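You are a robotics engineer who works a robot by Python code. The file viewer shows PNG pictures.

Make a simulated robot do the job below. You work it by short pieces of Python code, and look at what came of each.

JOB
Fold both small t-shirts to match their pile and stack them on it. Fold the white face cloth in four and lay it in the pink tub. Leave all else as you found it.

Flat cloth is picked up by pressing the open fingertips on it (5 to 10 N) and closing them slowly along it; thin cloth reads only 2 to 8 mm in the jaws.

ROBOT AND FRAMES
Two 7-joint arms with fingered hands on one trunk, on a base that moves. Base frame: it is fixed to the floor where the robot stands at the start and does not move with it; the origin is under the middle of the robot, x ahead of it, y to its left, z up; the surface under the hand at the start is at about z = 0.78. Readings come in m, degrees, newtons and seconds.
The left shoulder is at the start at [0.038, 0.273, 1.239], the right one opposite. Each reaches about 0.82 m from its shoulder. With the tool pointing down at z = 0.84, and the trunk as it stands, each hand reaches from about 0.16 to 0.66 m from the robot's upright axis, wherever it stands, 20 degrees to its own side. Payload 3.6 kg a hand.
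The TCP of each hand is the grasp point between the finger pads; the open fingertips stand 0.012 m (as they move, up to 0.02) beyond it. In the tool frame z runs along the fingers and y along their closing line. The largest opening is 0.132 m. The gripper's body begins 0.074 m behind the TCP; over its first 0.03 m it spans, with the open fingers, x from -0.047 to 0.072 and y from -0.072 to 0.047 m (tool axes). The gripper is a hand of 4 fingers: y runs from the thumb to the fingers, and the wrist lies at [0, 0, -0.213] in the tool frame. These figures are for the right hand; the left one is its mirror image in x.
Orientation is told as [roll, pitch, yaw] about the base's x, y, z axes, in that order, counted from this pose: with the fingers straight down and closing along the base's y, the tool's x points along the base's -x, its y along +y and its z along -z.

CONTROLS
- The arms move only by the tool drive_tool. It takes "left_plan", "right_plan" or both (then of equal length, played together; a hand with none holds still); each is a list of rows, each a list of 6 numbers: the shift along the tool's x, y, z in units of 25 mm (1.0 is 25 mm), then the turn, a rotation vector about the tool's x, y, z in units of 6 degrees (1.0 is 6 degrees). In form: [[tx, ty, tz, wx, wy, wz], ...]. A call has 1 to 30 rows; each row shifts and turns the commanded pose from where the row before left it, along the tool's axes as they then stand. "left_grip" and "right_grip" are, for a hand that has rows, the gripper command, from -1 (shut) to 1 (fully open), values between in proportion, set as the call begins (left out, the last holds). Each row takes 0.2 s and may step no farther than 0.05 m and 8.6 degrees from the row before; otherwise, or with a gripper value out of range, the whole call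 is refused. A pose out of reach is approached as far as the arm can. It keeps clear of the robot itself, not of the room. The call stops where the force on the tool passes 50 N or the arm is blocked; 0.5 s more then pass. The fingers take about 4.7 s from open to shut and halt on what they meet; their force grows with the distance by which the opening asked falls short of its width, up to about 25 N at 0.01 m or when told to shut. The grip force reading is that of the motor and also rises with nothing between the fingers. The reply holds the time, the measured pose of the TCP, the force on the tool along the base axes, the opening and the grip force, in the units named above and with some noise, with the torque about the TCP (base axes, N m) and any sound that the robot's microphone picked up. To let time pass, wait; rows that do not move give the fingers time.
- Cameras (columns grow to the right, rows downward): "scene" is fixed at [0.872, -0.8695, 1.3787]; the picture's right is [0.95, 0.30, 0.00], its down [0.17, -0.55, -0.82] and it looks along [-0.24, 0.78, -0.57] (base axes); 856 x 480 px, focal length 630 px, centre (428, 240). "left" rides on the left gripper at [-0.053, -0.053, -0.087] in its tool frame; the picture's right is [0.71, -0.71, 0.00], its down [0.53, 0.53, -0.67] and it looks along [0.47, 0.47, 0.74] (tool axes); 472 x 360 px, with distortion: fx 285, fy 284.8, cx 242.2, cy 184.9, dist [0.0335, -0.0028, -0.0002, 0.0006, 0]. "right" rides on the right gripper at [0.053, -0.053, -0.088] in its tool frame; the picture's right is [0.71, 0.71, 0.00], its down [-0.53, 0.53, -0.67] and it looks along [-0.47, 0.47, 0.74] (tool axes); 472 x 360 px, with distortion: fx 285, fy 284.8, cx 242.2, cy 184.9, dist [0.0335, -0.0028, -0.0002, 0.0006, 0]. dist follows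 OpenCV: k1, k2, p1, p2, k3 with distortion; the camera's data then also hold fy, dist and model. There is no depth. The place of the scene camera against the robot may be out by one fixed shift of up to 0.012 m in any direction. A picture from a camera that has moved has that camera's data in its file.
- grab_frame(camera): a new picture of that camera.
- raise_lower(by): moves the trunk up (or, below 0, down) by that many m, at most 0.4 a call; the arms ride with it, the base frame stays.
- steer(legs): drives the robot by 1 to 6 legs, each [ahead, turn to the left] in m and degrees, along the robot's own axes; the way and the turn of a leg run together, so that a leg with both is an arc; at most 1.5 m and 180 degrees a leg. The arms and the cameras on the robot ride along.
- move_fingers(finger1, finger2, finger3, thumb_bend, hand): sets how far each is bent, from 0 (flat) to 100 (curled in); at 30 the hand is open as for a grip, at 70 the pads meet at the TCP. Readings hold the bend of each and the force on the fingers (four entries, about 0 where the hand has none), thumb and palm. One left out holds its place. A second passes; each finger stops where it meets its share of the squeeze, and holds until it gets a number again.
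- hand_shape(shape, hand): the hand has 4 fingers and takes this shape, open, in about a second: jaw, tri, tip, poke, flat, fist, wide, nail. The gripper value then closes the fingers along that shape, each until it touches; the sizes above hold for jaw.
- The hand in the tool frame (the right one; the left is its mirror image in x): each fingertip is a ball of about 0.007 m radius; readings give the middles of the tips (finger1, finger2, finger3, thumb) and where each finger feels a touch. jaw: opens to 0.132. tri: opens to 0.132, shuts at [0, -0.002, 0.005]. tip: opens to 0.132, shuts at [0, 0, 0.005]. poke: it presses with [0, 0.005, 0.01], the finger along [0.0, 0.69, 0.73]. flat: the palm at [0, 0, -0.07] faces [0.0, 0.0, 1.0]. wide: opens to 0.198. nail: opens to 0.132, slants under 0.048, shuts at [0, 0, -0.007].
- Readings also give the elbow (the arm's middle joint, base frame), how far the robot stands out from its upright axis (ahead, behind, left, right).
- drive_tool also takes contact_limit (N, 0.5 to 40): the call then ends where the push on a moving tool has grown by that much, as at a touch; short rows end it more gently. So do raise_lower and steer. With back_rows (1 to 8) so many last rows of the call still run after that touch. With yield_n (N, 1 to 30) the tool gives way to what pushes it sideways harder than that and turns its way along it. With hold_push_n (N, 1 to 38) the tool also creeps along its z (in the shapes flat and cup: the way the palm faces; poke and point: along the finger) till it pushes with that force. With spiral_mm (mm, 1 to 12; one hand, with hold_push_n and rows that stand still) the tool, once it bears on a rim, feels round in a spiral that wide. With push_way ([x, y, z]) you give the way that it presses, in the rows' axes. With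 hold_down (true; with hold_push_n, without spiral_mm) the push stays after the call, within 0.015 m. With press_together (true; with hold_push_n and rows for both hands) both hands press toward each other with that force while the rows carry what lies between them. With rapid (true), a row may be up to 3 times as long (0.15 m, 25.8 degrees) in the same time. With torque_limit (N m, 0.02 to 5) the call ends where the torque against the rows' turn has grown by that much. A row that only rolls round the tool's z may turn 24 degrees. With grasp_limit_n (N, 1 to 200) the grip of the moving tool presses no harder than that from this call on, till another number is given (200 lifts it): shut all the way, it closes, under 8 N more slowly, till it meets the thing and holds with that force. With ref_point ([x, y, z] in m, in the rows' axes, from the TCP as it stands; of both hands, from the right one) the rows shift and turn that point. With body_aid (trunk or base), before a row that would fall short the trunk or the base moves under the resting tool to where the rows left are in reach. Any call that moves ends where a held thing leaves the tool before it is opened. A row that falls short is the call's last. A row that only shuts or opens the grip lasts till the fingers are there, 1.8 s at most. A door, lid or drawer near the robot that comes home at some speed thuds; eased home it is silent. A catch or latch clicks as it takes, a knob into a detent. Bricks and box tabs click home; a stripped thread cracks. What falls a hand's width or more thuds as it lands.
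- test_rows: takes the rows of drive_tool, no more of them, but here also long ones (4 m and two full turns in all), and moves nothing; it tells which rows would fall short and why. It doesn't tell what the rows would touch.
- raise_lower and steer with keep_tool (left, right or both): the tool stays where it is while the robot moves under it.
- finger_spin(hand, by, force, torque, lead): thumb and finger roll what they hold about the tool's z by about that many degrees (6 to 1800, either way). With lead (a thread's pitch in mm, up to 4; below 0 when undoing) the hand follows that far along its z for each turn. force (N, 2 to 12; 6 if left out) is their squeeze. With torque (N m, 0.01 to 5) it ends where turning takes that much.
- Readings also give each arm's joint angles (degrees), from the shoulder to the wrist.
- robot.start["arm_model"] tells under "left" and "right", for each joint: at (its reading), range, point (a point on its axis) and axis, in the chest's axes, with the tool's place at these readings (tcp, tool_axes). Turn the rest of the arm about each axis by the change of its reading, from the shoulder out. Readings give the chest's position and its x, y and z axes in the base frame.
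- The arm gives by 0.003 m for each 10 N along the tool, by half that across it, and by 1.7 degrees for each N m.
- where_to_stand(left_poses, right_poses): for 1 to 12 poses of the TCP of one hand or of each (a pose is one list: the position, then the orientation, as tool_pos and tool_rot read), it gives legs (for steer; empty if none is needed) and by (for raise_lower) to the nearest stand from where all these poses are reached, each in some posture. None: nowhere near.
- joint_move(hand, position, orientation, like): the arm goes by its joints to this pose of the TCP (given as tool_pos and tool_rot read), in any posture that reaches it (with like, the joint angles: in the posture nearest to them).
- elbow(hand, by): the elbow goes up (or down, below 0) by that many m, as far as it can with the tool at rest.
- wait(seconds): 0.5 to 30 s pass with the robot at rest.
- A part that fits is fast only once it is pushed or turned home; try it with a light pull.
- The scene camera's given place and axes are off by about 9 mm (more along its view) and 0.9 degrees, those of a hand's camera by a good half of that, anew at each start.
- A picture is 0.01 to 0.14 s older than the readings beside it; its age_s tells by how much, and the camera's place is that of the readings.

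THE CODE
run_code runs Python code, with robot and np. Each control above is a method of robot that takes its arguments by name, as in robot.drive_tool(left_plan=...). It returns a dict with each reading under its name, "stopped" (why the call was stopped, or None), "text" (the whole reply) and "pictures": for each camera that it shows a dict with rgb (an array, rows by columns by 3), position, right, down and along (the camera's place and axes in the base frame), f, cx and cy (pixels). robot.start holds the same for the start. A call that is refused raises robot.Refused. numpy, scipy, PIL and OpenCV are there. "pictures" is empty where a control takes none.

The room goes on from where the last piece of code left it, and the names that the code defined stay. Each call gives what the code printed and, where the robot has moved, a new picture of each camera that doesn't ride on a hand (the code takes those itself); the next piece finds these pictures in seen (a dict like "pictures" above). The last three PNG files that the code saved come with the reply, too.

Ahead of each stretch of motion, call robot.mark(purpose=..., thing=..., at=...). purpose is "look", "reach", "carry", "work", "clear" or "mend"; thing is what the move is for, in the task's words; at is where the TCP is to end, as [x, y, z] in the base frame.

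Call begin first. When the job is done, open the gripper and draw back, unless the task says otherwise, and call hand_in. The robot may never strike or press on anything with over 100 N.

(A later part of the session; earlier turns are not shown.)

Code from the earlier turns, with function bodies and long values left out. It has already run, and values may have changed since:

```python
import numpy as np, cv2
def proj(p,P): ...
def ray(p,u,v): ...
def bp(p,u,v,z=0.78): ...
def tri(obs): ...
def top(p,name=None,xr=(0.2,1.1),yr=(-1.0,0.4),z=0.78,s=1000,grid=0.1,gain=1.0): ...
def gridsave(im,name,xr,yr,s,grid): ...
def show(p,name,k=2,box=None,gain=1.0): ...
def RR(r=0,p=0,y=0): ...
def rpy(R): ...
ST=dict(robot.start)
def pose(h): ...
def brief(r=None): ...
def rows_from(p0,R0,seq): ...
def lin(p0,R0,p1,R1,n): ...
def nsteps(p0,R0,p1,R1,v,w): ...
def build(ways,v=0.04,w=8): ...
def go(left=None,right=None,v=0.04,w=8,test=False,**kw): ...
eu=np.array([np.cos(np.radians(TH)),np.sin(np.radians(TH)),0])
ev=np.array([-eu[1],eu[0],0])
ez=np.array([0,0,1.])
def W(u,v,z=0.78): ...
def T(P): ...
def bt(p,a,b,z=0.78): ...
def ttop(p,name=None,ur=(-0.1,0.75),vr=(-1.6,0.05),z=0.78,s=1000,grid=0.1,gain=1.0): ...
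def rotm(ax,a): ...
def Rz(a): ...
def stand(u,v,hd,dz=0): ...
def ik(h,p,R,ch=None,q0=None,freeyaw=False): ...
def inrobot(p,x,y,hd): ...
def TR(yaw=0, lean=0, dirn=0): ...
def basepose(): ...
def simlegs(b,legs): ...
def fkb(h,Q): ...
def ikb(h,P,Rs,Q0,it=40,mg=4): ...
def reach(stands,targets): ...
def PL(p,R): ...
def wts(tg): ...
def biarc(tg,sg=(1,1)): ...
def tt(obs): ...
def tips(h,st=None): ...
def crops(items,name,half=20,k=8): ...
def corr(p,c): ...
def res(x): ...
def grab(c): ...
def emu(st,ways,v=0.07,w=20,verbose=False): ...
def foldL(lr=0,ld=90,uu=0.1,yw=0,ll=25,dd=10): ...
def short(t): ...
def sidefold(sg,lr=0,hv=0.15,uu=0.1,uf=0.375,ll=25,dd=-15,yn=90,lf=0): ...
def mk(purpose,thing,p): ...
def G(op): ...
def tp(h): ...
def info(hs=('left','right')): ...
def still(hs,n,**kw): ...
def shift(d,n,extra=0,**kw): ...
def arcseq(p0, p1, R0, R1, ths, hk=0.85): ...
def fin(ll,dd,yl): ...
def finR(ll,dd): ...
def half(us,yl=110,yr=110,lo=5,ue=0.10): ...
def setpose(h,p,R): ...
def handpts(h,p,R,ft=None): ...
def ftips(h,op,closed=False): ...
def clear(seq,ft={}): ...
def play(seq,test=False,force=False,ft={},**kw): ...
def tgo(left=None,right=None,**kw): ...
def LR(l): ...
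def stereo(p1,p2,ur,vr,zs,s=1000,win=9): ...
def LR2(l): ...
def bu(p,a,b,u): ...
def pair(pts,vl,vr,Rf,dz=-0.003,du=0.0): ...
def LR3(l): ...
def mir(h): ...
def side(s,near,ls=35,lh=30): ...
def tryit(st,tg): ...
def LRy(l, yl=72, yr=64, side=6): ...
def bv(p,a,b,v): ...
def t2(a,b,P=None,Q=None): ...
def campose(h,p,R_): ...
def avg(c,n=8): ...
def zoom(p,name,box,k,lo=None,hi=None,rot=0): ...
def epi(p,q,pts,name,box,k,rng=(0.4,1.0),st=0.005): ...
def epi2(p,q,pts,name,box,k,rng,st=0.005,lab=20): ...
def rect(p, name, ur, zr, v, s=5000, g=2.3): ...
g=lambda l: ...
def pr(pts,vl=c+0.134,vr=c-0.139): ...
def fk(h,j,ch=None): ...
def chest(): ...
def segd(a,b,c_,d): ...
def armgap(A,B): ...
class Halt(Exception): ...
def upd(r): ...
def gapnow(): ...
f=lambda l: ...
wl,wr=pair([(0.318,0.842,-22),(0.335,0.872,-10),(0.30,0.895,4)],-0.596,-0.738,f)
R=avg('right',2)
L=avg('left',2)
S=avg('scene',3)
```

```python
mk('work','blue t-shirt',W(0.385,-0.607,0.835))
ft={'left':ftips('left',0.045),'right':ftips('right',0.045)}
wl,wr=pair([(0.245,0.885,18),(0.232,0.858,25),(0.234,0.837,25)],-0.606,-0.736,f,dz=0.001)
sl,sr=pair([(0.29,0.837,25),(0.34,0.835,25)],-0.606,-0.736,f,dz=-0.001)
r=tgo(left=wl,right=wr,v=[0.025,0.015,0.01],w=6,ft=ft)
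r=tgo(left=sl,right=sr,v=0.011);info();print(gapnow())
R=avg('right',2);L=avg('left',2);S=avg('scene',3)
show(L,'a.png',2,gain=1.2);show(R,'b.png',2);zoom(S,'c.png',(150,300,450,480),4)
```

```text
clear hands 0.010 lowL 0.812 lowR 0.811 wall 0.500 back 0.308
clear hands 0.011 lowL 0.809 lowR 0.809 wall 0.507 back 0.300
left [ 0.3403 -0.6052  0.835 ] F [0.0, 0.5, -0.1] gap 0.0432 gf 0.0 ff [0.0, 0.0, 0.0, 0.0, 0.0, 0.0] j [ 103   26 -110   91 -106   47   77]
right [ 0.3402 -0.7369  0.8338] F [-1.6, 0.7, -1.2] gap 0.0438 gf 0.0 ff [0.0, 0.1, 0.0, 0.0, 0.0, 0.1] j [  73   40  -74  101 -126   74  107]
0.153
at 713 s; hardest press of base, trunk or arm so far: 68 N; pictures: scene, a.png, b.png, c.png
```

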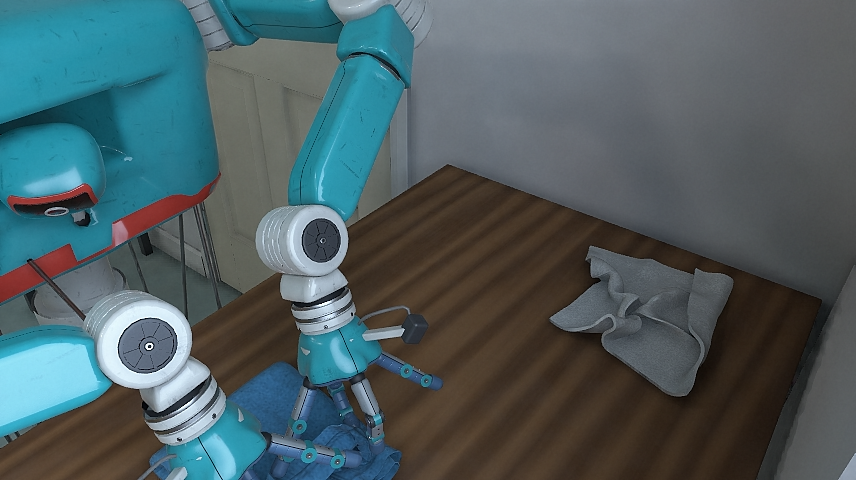

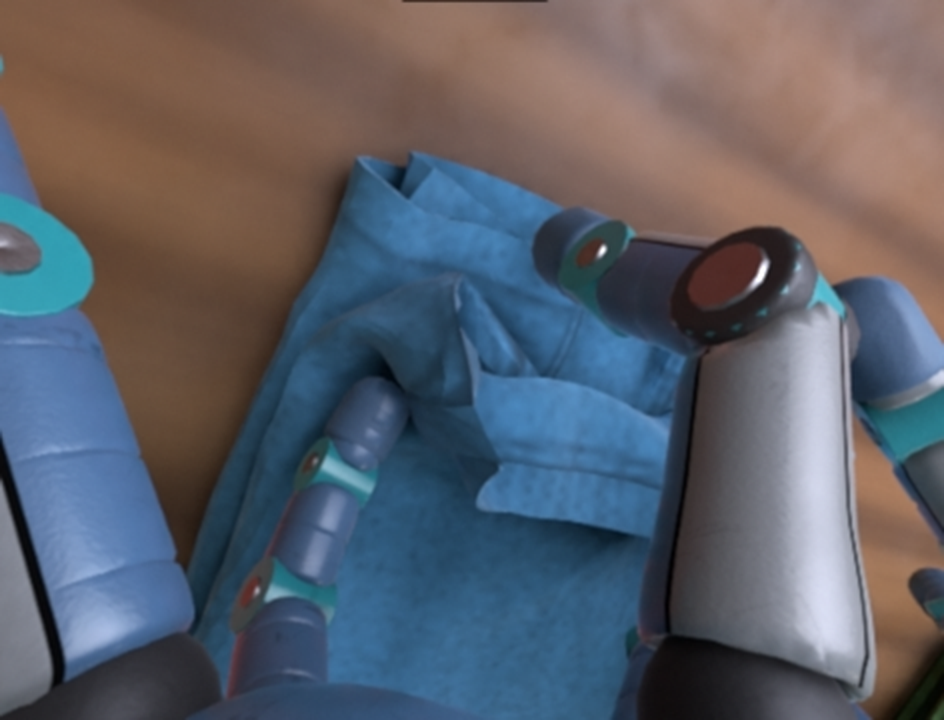

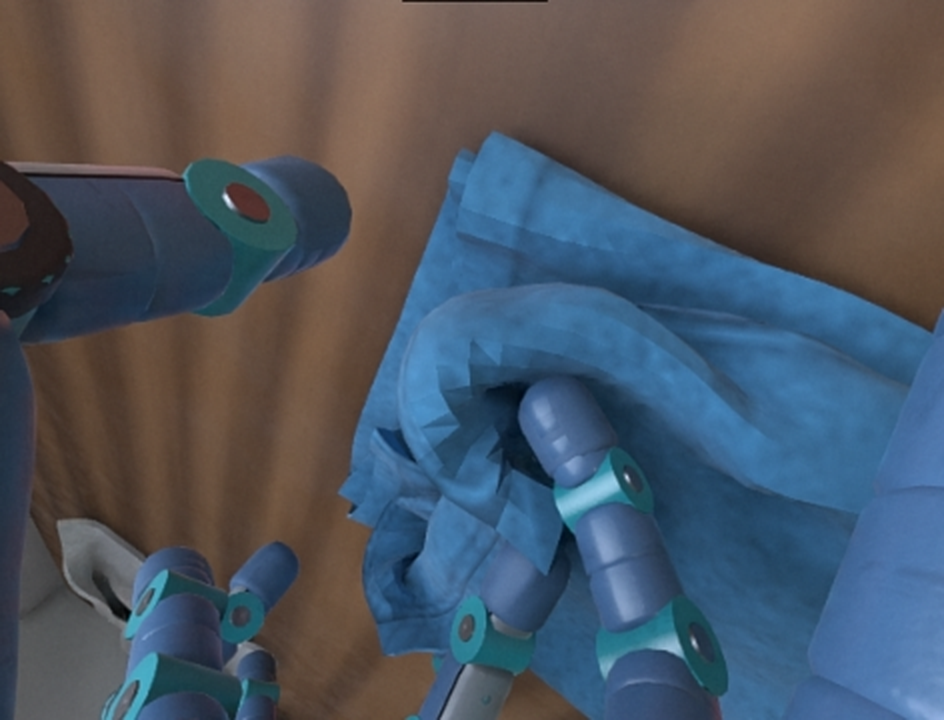

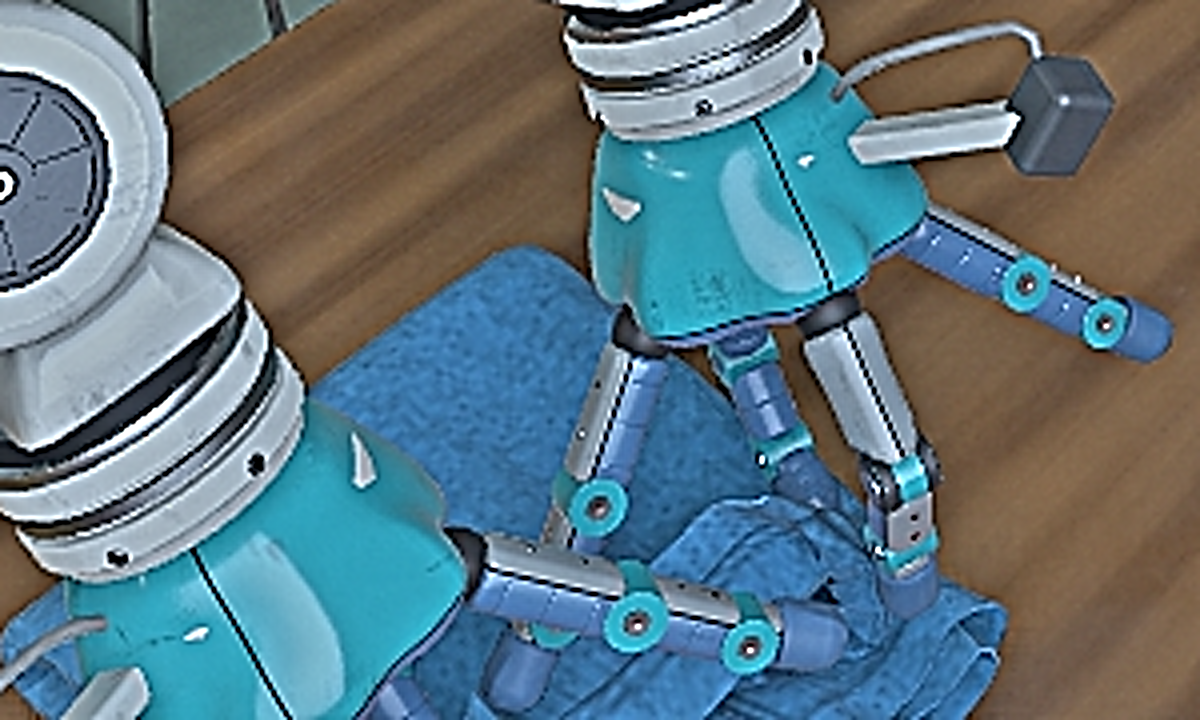

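```python
sl,sr=pair([(0.375,0.84,25),(0.41,0.838,25)],-0.608,-0.735,f,dz=0.0)
r=tgo(left=sl,right=sr,v=0.011);info();print(gapnow())
R=avg('right',2);L=avg('left',2);S=avg('scene',3)
show(L,'a.png',2,gain=1.2);show(R,'b.png',2);zoom(S,'c.png',(150,300,450,480),4)
```

```text
clear hands 0.009 lowL 0.810 lowR 0.810 wall 0.507 back 0.230
left [ 0.4104 -0.6077  0.8379] F [-0.8, 0.1, -0.3] gap 0.0432 gf 0.0 ff [0.0, 0.0, 0.0, 0.1, 0.0, 0.0] j [  99   22 -106   70  -96   46   57]
right [ 0.41   -0.7347  0.838 ] F [-1.4, 0.8, -1.5] gap 0.0438 gf 0.2 ff [0.0, 0.0, 0.0, 0.1, 0.1, 0.0] j [  75   35  -73   83 -121   68   94]
0.149
at 715 s; hardest press of base, trunk or arm so far: 68 N; pictures: scene, a.png, b.png, c.png
```

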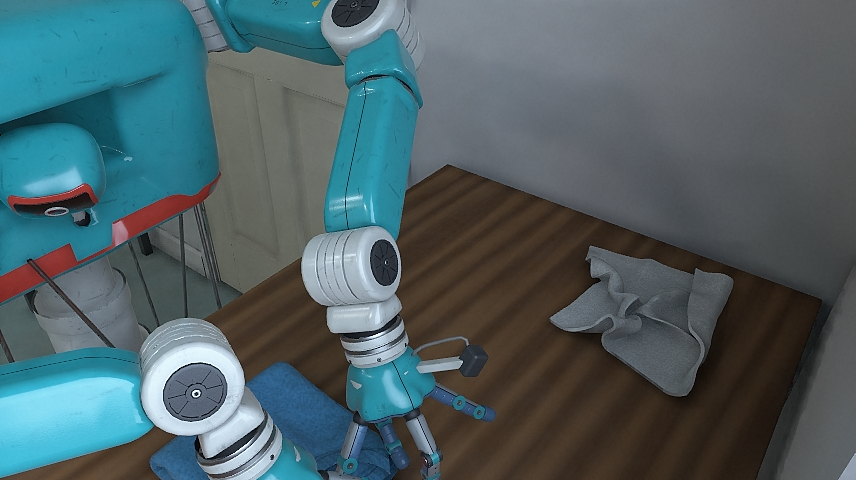

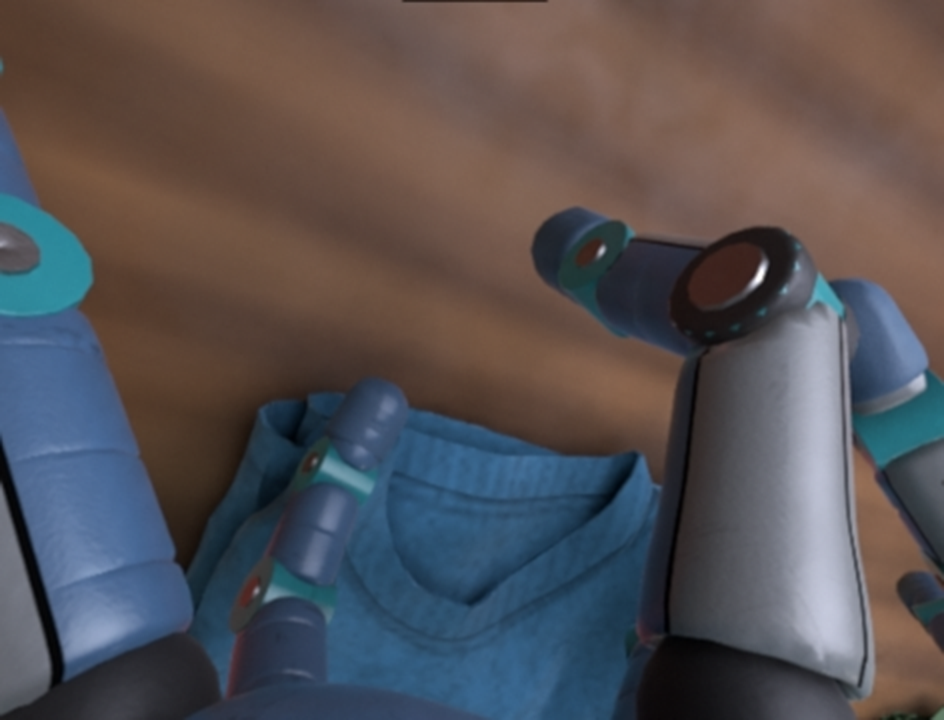

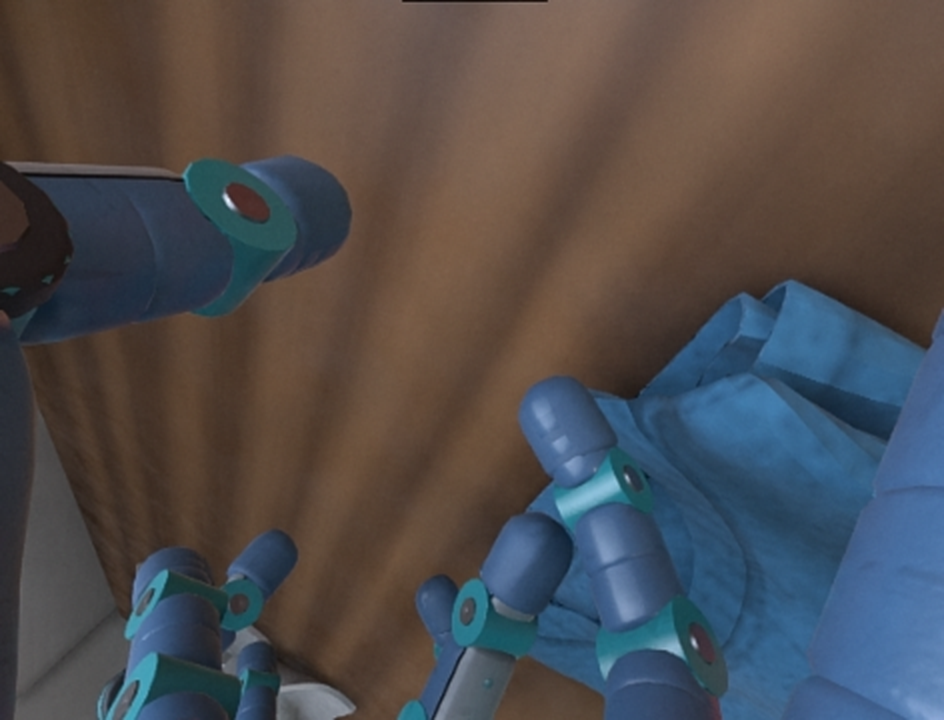

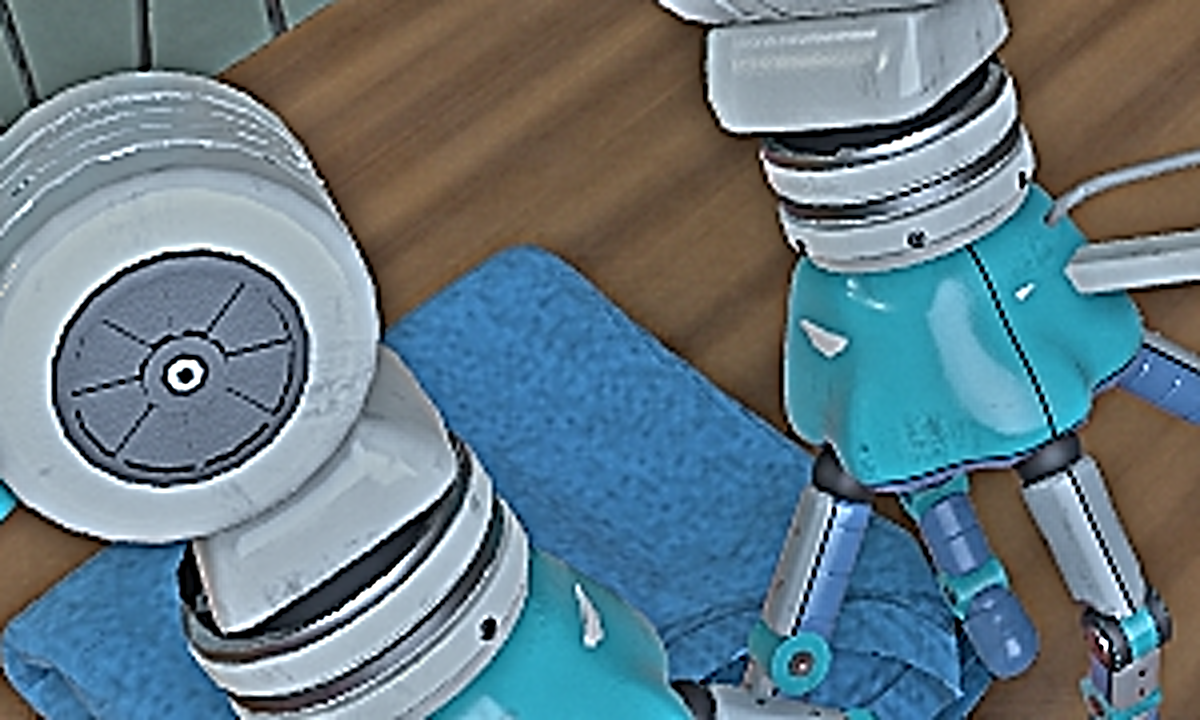

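```python
print([k for k in ST if 'left' in k])
def sideR(l,yl,yr,pitch=0):
    m=np.hypot(l,pitch);a=np.degrees(np.arctan2(l,pitch));return TR(yl,m,-a),TR(yr,m,a)
for yl,yr in [(180,0),(0,0),(180,180),(0,180)]:
    def ways(u,vc,hw,z,l):
        RL,RRr=sideR(l,yl,yr);return (W(u,vc+hw,z),RL),(W(u,vc-hw,z),RRr)
    pk=[ways(0.28,-0.665,0.08,0.86,10),ways(0.28,-0.665,0.075,0.80,12),ways(0.28,-0.665,0.065,0.92,35)]
    print(yl,yr,'pick',short(emu((-0.19,-0.65,2,-0.096),{'left':[x[0] for x in pk],'right':[x[1] for x in pk]})))
    for st in [(-0.188,-0.62,-28),(-0.188,-0.61,-38)]:
        pk=[ways(0.175,-1.0,0.065,0.96,35),ways(0.175,-1.037,0.07,0.88,40),ways(0.175,-1.037,0.10,0.88,40)]
        print('    ',st,short(emu(st+(-0.096,),{'left':[x[0] for x in pk],'right':[x[1] for x in pk]})))
```

```text
['left_tool_pos', 'left_tool_rot', 'left_contact_force', 'left_wrist_torque', 'left_finger_gap', 'left_grip_force', 'left_shape', 'left_bend', 'left_finger forces', 'left_fingertips', 'left_joint angles', 'left_elbow', 'trunk travel left (down, up)', "left joints allow a turn about the tool's z of", 'left_mean force', 'left_touch', 'stopped in row 3 (left hand)', 'the left wrist leant on something, up to 68 N', 'the left wrist leant on something, up to 14 N']
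180 0 pick (9 rows) every row is in reach
     (-0.188, -0.62, -28) (11 rows) left : row 9, 10, 11 (row 9: BODY; short by 0.017 m and 1.0 degrees
     (-0.188, -0.61, -38) (11 rows) right : row 9, 10, 11 (row 9: the arm is stretched; short by 0.008 m and 0.0 degrees 
0 0 pick (7 rows) every row is in reach
     (-0.188, -0.62, -28) (7 rows) every row is in reach
     (-0.188, -0.61, -38) (7 rows) right : row 5, 6, 7 (row 5: the arm is stretched; short by 0.008 m and 0.0 degrees 
180 180 pick (9 rows) every row is in reach
     (-0.188, -0.62, -28) (11 rows) left : row 9, 10, 11 (row 9: BODY; short by 0.017 m and 1.0 degrees
     (-0.188, -0.61, -38) (11 rows) right : row 9, 10, 11 (row 9: the arm is stretched; short by 0.006 m and 0.0 degrees 
0 180 pick (9 rows) every row is in reach
     (-0.188, -0.62, -28) (11 rows) every row is in reach
     (-0.188, -0.61, -38) (11 rows) right : row 9, 10, 11 (row 9: the arm is stretched; short by 0.006 m and 0.0 degrees
at 715 s; hardest press of base, trunk or arm so far: 68 N; pictures: scene
```

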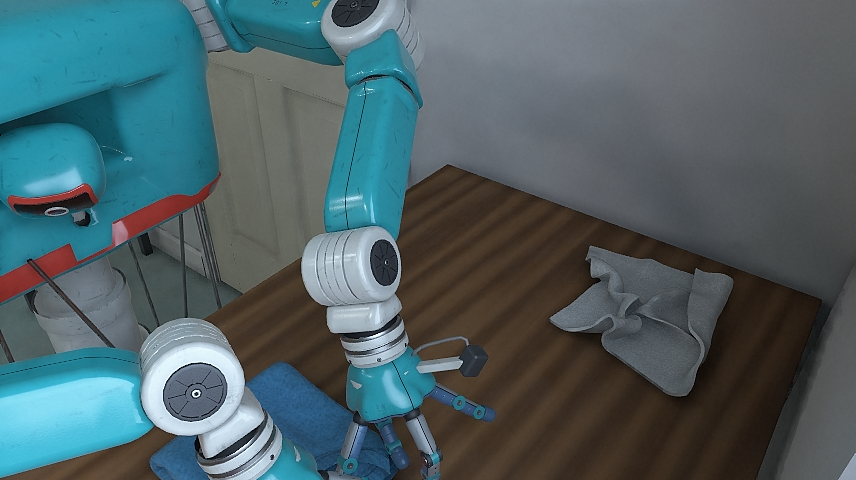

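```python
mk('reach','blue t-shirt',W(0.28,-0.59,0.80))
ft={'left':ftips('left',0.04),'right':ftips('right',0.04)}
sR=lambda l,p=0:sideR(l,0,0,p)
wl=[(W(0.39,-0.595,0.875),TR(55,16,-25)),(W(0.28,-0.578,0.87),sR(11)[0])]
wr=[(W(0.39,-0.745,0.875),TR(50,16,25)),(W(0.28,-0.755,0.87),sR(13)[1])]
r=tgo(left=wl,right=wr,v=0.022,w=8,ft=ft,left_grip=G(0.04),right_grip=G(0.04));info();print(gapnow(),ST['left_wrist_torque'],ST['right_wrist_torque'])
R=avg('right',3);L=avg('left',3);S=avg('scene',3)
ttop(R,'b.png',ur=(0.14,0.42),vr=(-0.8,-0.54),z=0.792,s=3500,grid=0.025,gain=1.0)
ttop(L,'a.png',ur=(0.14,0.42),vr=(-0.8,-0.54),z=0.792,s=3500,grid=0.025,gain=1.2)
zoom(S,'c.png',(130,300,450,480),4)
```

```text
clear hands 0.008 lowL 0.819 lowR 0.815 wall 0.469 back 0.221
left [ 0.2796 -0.5789  0.871 ] F [0.0, 0.5, 0.0] gap 0.0394 gf 0.0 ff [0.1, 0.0, 0.1, 0.0, 0.0, 0.0] j [ 97  37 -95  92 -76  60 -23]
right [ 0.2794 -0.7545  0.871 ] F [0.3, 0.2, -0.3] gap 0.041 gf 0.0 ff [0.0, 0.0, 0.0, 0.1, 0.0, 0.1] j [ 68  44 -59 100 -97  84 159]
0.219 [-0.06, -0.02, 0.0] [-0.01, 0.05, 0.0]
at 718 s; hardest press of base, trunk or arm so far: 68 N; pictures: scene, b.png, a.png, c.png
```

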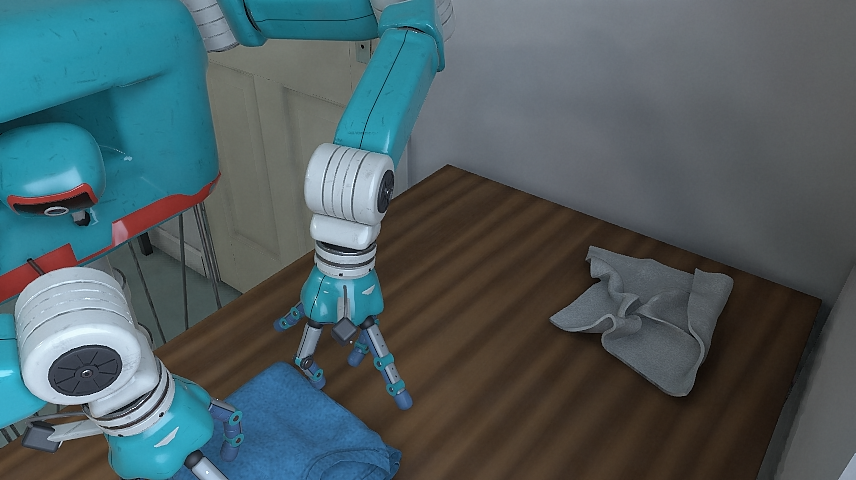

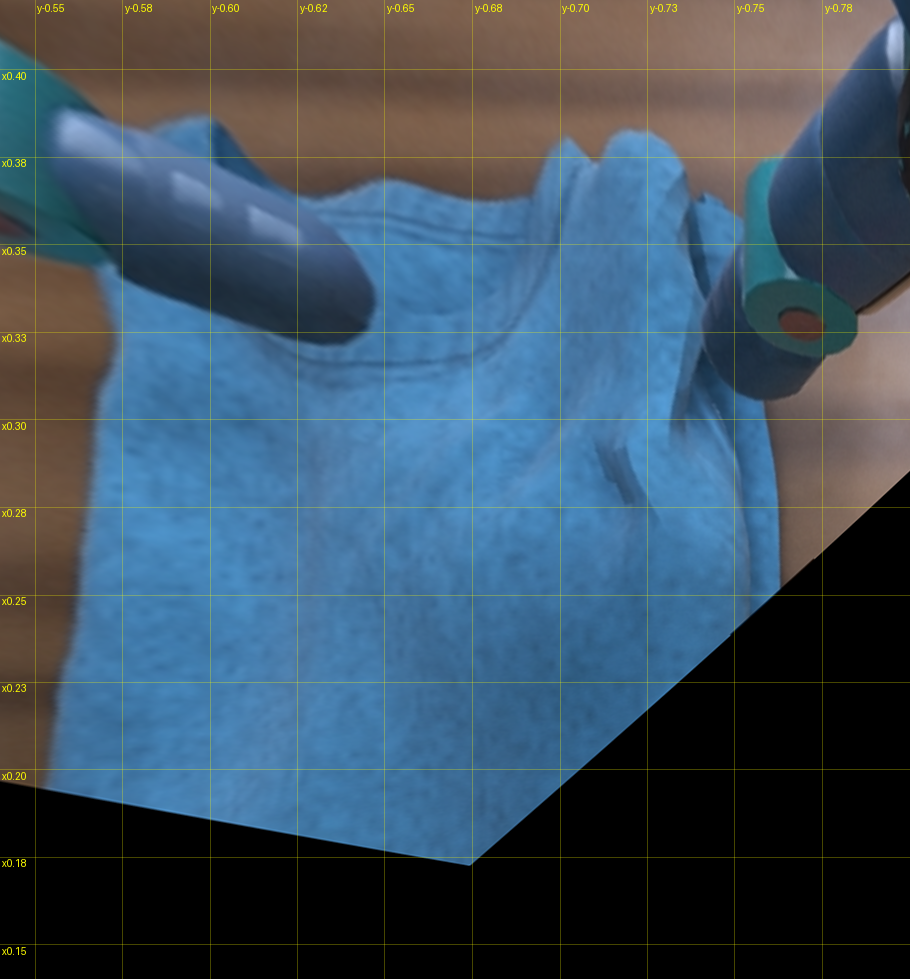

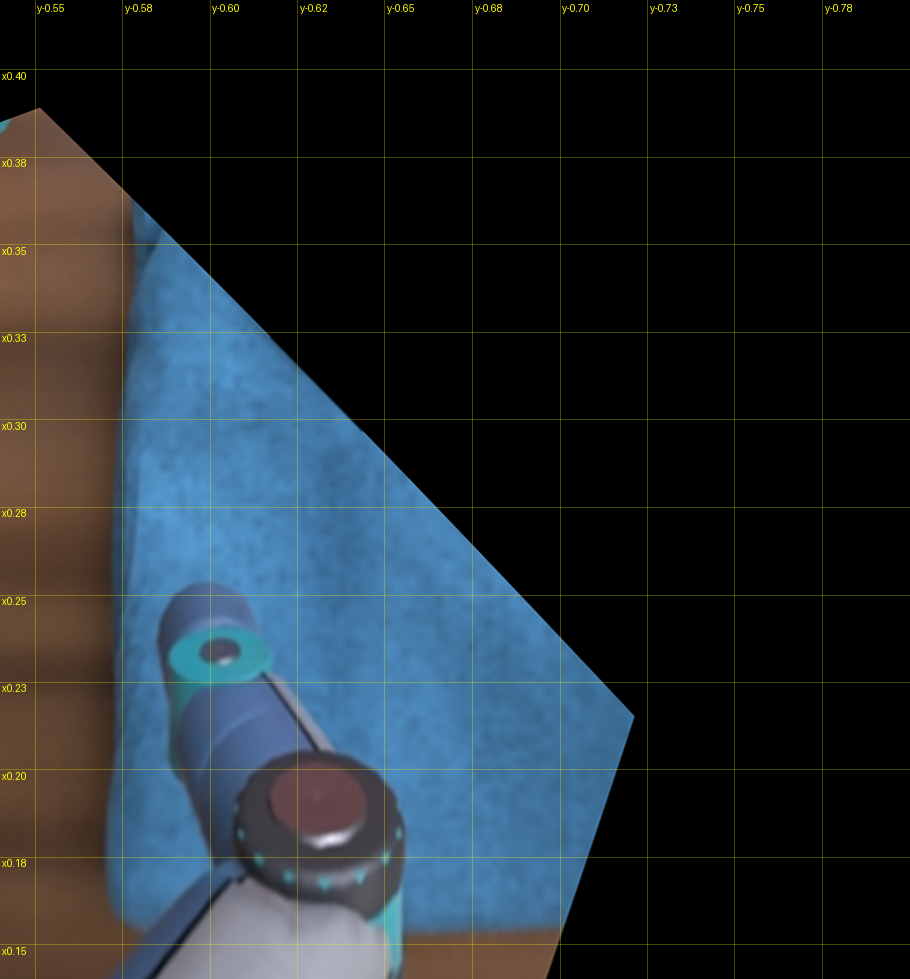

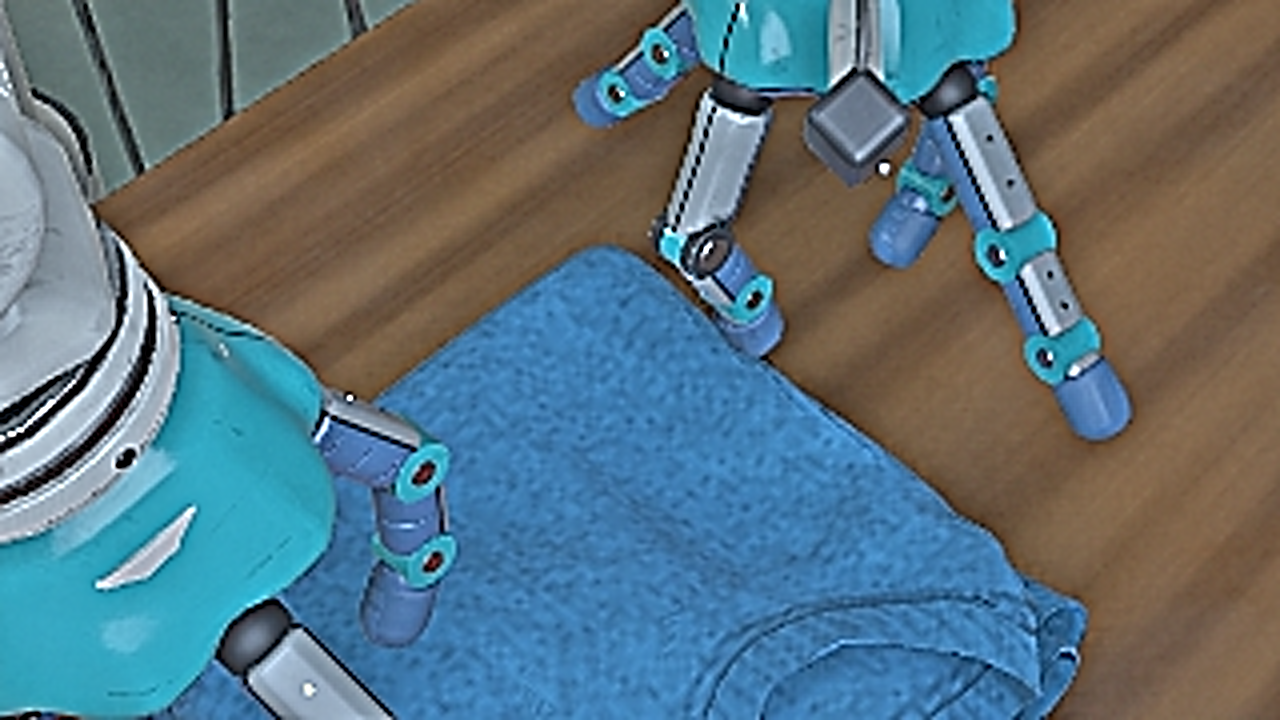

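```python
r=tgo(left=[(W(0.275,-0.587,0.83),None),(W(0.275,-0.588,0.805),None)],right=[(W(0.275,-0.746,0.83),None),(W(0.275,-0.745,0.802),None)],v=[0.018,0.012]);print(gapnow())
r=still(['left','right'],2);t0={h:np.array(ST[h+'_wrist_torque']) for h in ('left','right')};f0={h:np.array(ST[h+'_contact_force']) for h in t0}
r=still(['left','right'],7,hold_push_n=7);info()
for h in t0:
    dt=np.array(ST[h+'_wrist_torque'])-t0[h];df=np.array(ST[h+'_contact_force'])-f0[h]
    print(h,'torque about u',(dt@eu).round(3),'about v',(dt@ev).round(3),'F',(df@eu).round(1),(df@ev).round(1),df[2].round(1),ST.get(h+'_touch'))
R=avg('right',2);L=avg('left',2);show(L,'a.png',2,gain=1.2);show(R,'b.png',2)
```

```text
clear hands 0.053 lowL 0.788 lowR 0.784 wall 0.472 back 0.307
0.201
left [ 0.275  -0.5883  0.7988] F [-0.3, 2.5, 8.1] gap 0.039 gf 0.1 ff [0.0, 6.9, 0.0, 0.1, 0.0, 0.1] j [ 91  31 -99  87 -82  55 -21]
right [ 0.2751 -0.7437  0.7956] F [-0.9, -1.2, 8.8] gap 0.0387 gf 0.0 ff [0.0, 0.1, 0.1, 0.0, 7.9, 0.0] j [  62   40  -64   96 -105   78  157]
left torque about u 0.16 about v 0.028 F -1.0 2.2 7.7 [None, [0.0021, 0.0249, 0.0128], None, None]
right torque about u -0.263 about v 0.019 F -0.7 -1.9 8.6 [None, None, None, [0.0028, -0.0281, 0.0123]]
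at 722 s; hardest press of base, trunk or arm so far: 68 N; pictures: scene, a.png, b.png
```

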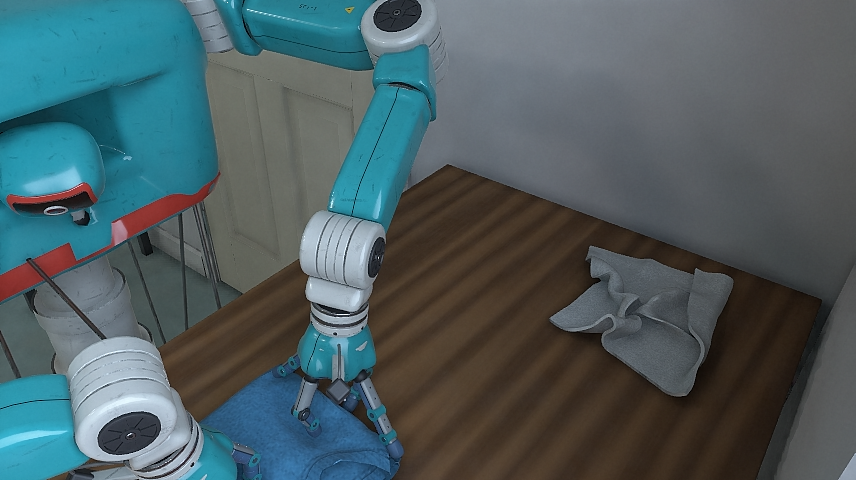

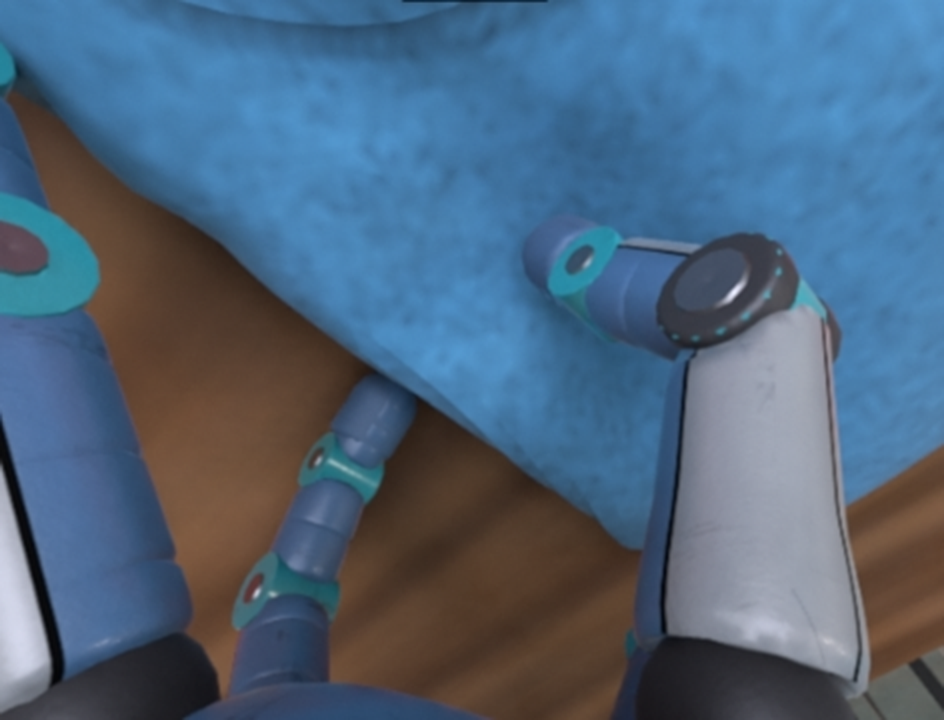

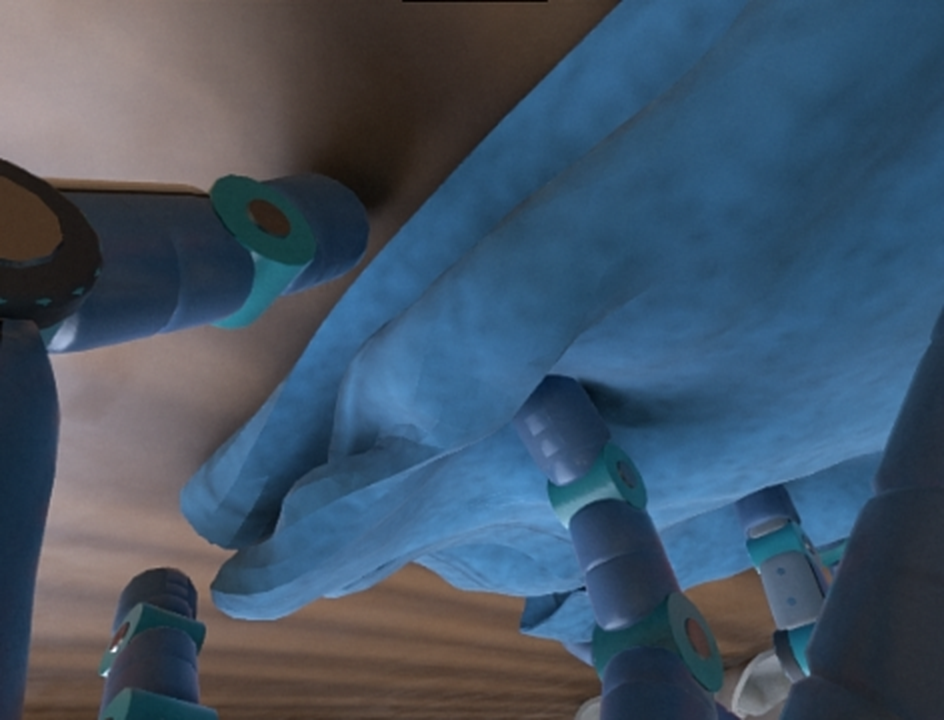

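```python
def turn_rows(h,R1,dp,n):
    p,R0=pose(h);return rows_from(p,R0,lin(p,R0,p+dp,R1,n))
def share():
    for h,i in (('left',1),('right',4)): print(h,'outer',ST[h+'_finger forces'][i],'total',round(ST[h+'_contact_force'][2]-f0[h][2],1),'z',tp(h)[2])
r=upd(robot.drive_tool(left_plan=turn_rows('left',sR(8)[0],-0.001*ez,3)+[[0]*6]*2,right_plan=turn_rows('right',sR(10)[1],-0.001*ez,3)+[[0]*6]*2,hold_push_n=8));share()
```

```text
left outer 5.5 total 7.0 z 0.7988
right outer 6.0 total 7.7 z 0.7945
at 723 s; hardest press of base, trunk or arm so far: 68 N; pictures: scene
```

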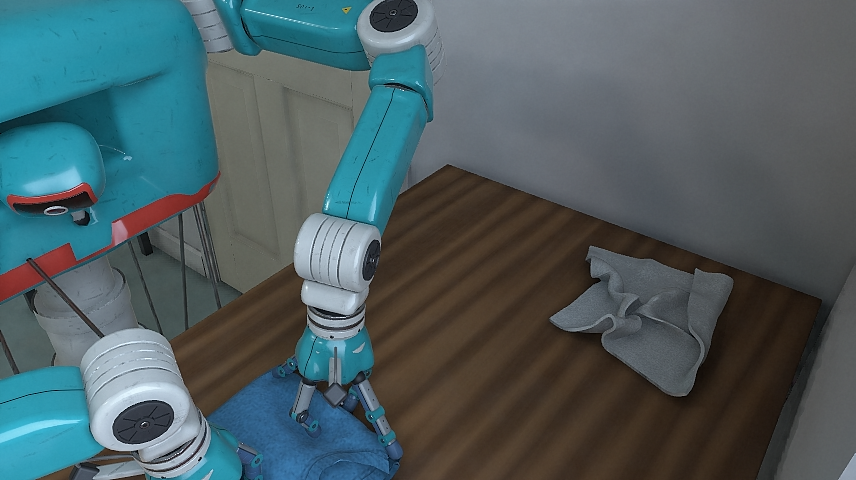

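```python
r=upd(robot.drive_tool(left_plan=turn_rows('left',sR(14)[0],-0.009*ev,5)+[[0]*6]*3,right_plan=turn_rows('right',sR(15)[1],0.009*ev,5)+[[0]*6]*3,hold_push_n=8,left_grip=-1,right_grip=-1));info()
R=avg('right',2);L=avg('left',2);show(L,'a.png',2,gain=1.2);show(R,'b.png',2)
```

```text
left [ 0.2756 -0.599   0.7966] F [0.0, 1.0, 7.1] gap 0.0086 gf 25.4 ff [0.0, 0.0, 0.1, 0.0, 0.1, 0.0] j [ 89  31 -97  87 -81  53 -23]
right [ 0.2751 -0.7336  0.7917] F [-0.3, -1.6, 6.9] gap 0.0064 gf 9.5 ff [0.0, 0.1, 0.0, 0.0, 0.4, 0.0] j [  61   39  -63   96 -105   76  156]
at 727 s; hardest press of base, trunk or arm so far: 68 N; pictures: scene, a.png, b.png
```

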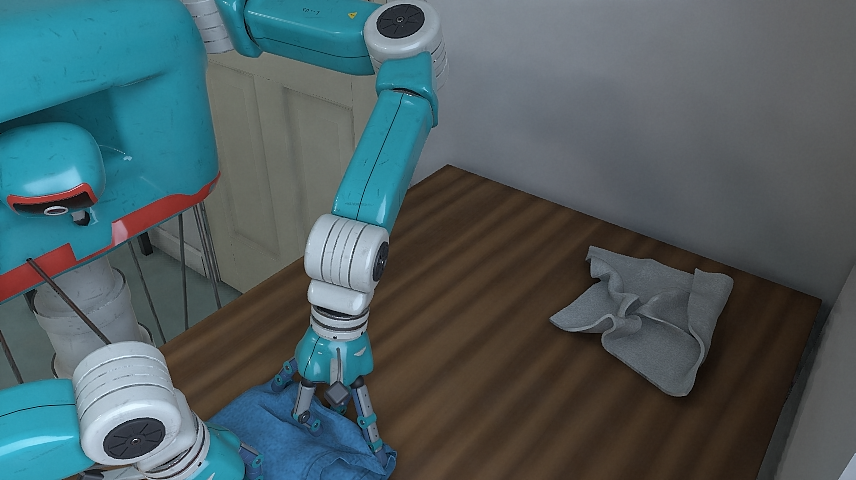

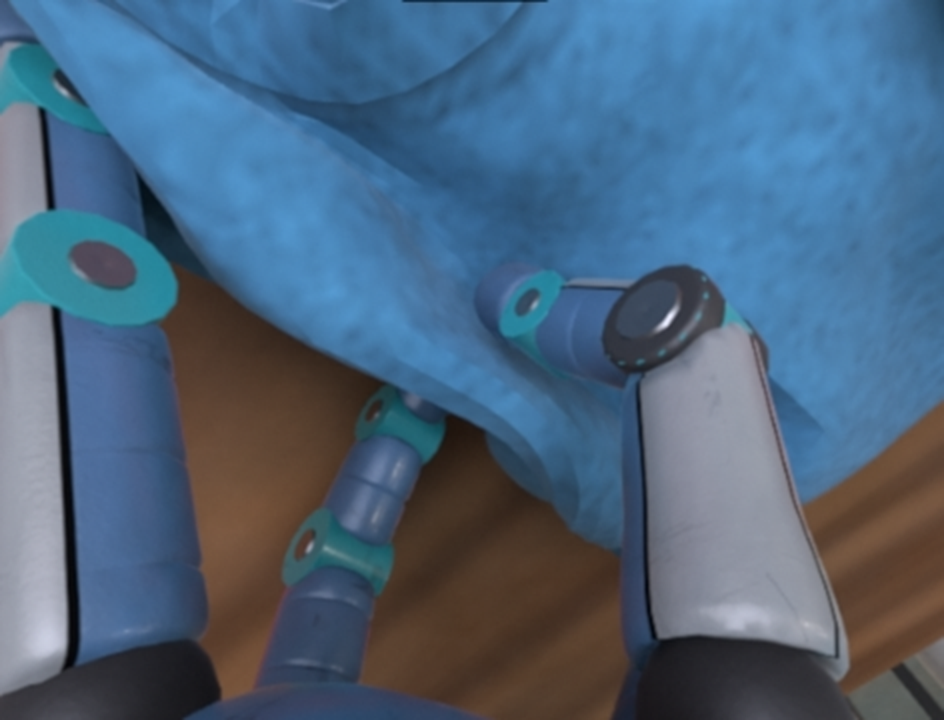

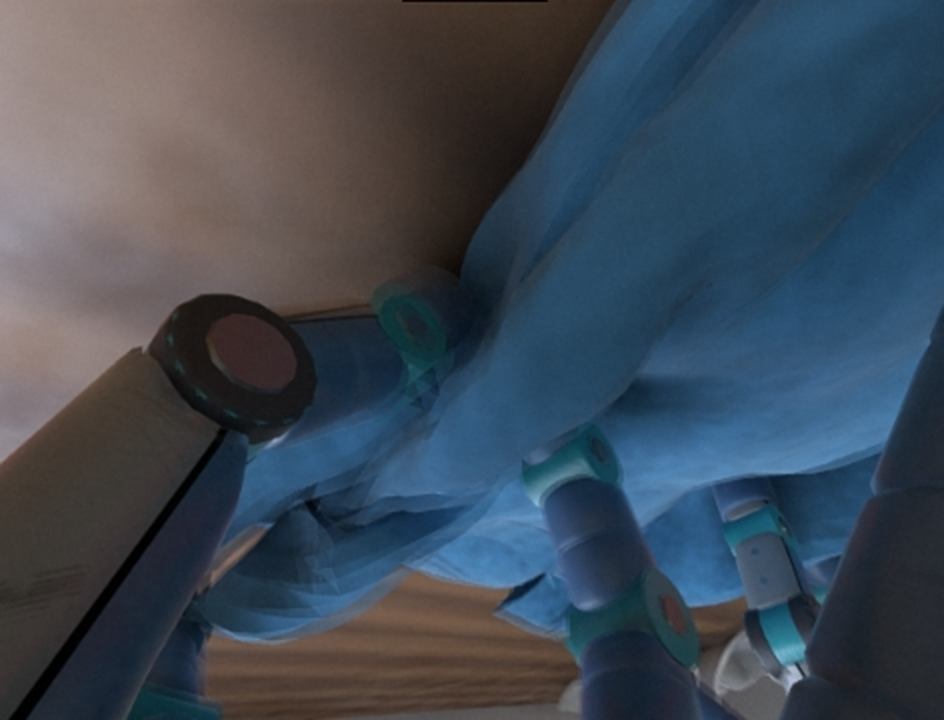

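```python
r=still(['left','right'],2);info()
mk('carry','blue t-shirt',W(0.17,-0.97,0.88))
r=tgo(left=[(W(0.275,-0.598,0.84),sR(25)[0])],right=[(W(0.275,-0.734,0.836),sR(25)[1])],v=0.01,w=4);info()
R=avg('right',2);L=avg('left',2);show(L,'a.png',2,gain=1.2);show(R,'b.png',2);S=avg('scene',3);zoom(S,'c.png',(130,300,450,480),4)
```

```text
left [ 0.2752 -0.5991  0.797 ] F [0.1, 0.8, 6.8] gap 0.0086 gf 24.7 ff [0.0, 0.0, 0.0, 0.1, 0.0, 0.1] j [ 89  31 -97  86 -81  53 -23]
right [ 0.2748 -0.7323  0.7918] F [0.5, 0.5, 6.3] gap 0.0074 gf 24.6 ff [0.1, 0.0, 0.1, 0.0, 0.0, 0.0] j [  61   39  -63   96 -105   76  156]
clear hands 0.042 lowL 0.787 lowR 0.783 wall 0.440 back 0.326
left [ 0.2751 -0.5977  0.8362] F [-0.2, 0.6, 0.0] gap 0.009 gf 24.5 ff [0.0, 0.1, 0.0, 0.0, 0.0, 0.0] j [ 87  40 -91  93 -78  48 -28]
right [ 0.2756 -0.7349  0.8326] F [0.9, 1.0, -0.6] gap 0.007 gf 25.1 ff [0.0, 0.0, 0.1, 0.0, 0.0, 0.0] j [ 59  44 -57 101 -99  72 154]
at 731 s; hardest press of base, trunk or arm so far: 68 N; pictures: scene, a.png, b.png, c.png
```

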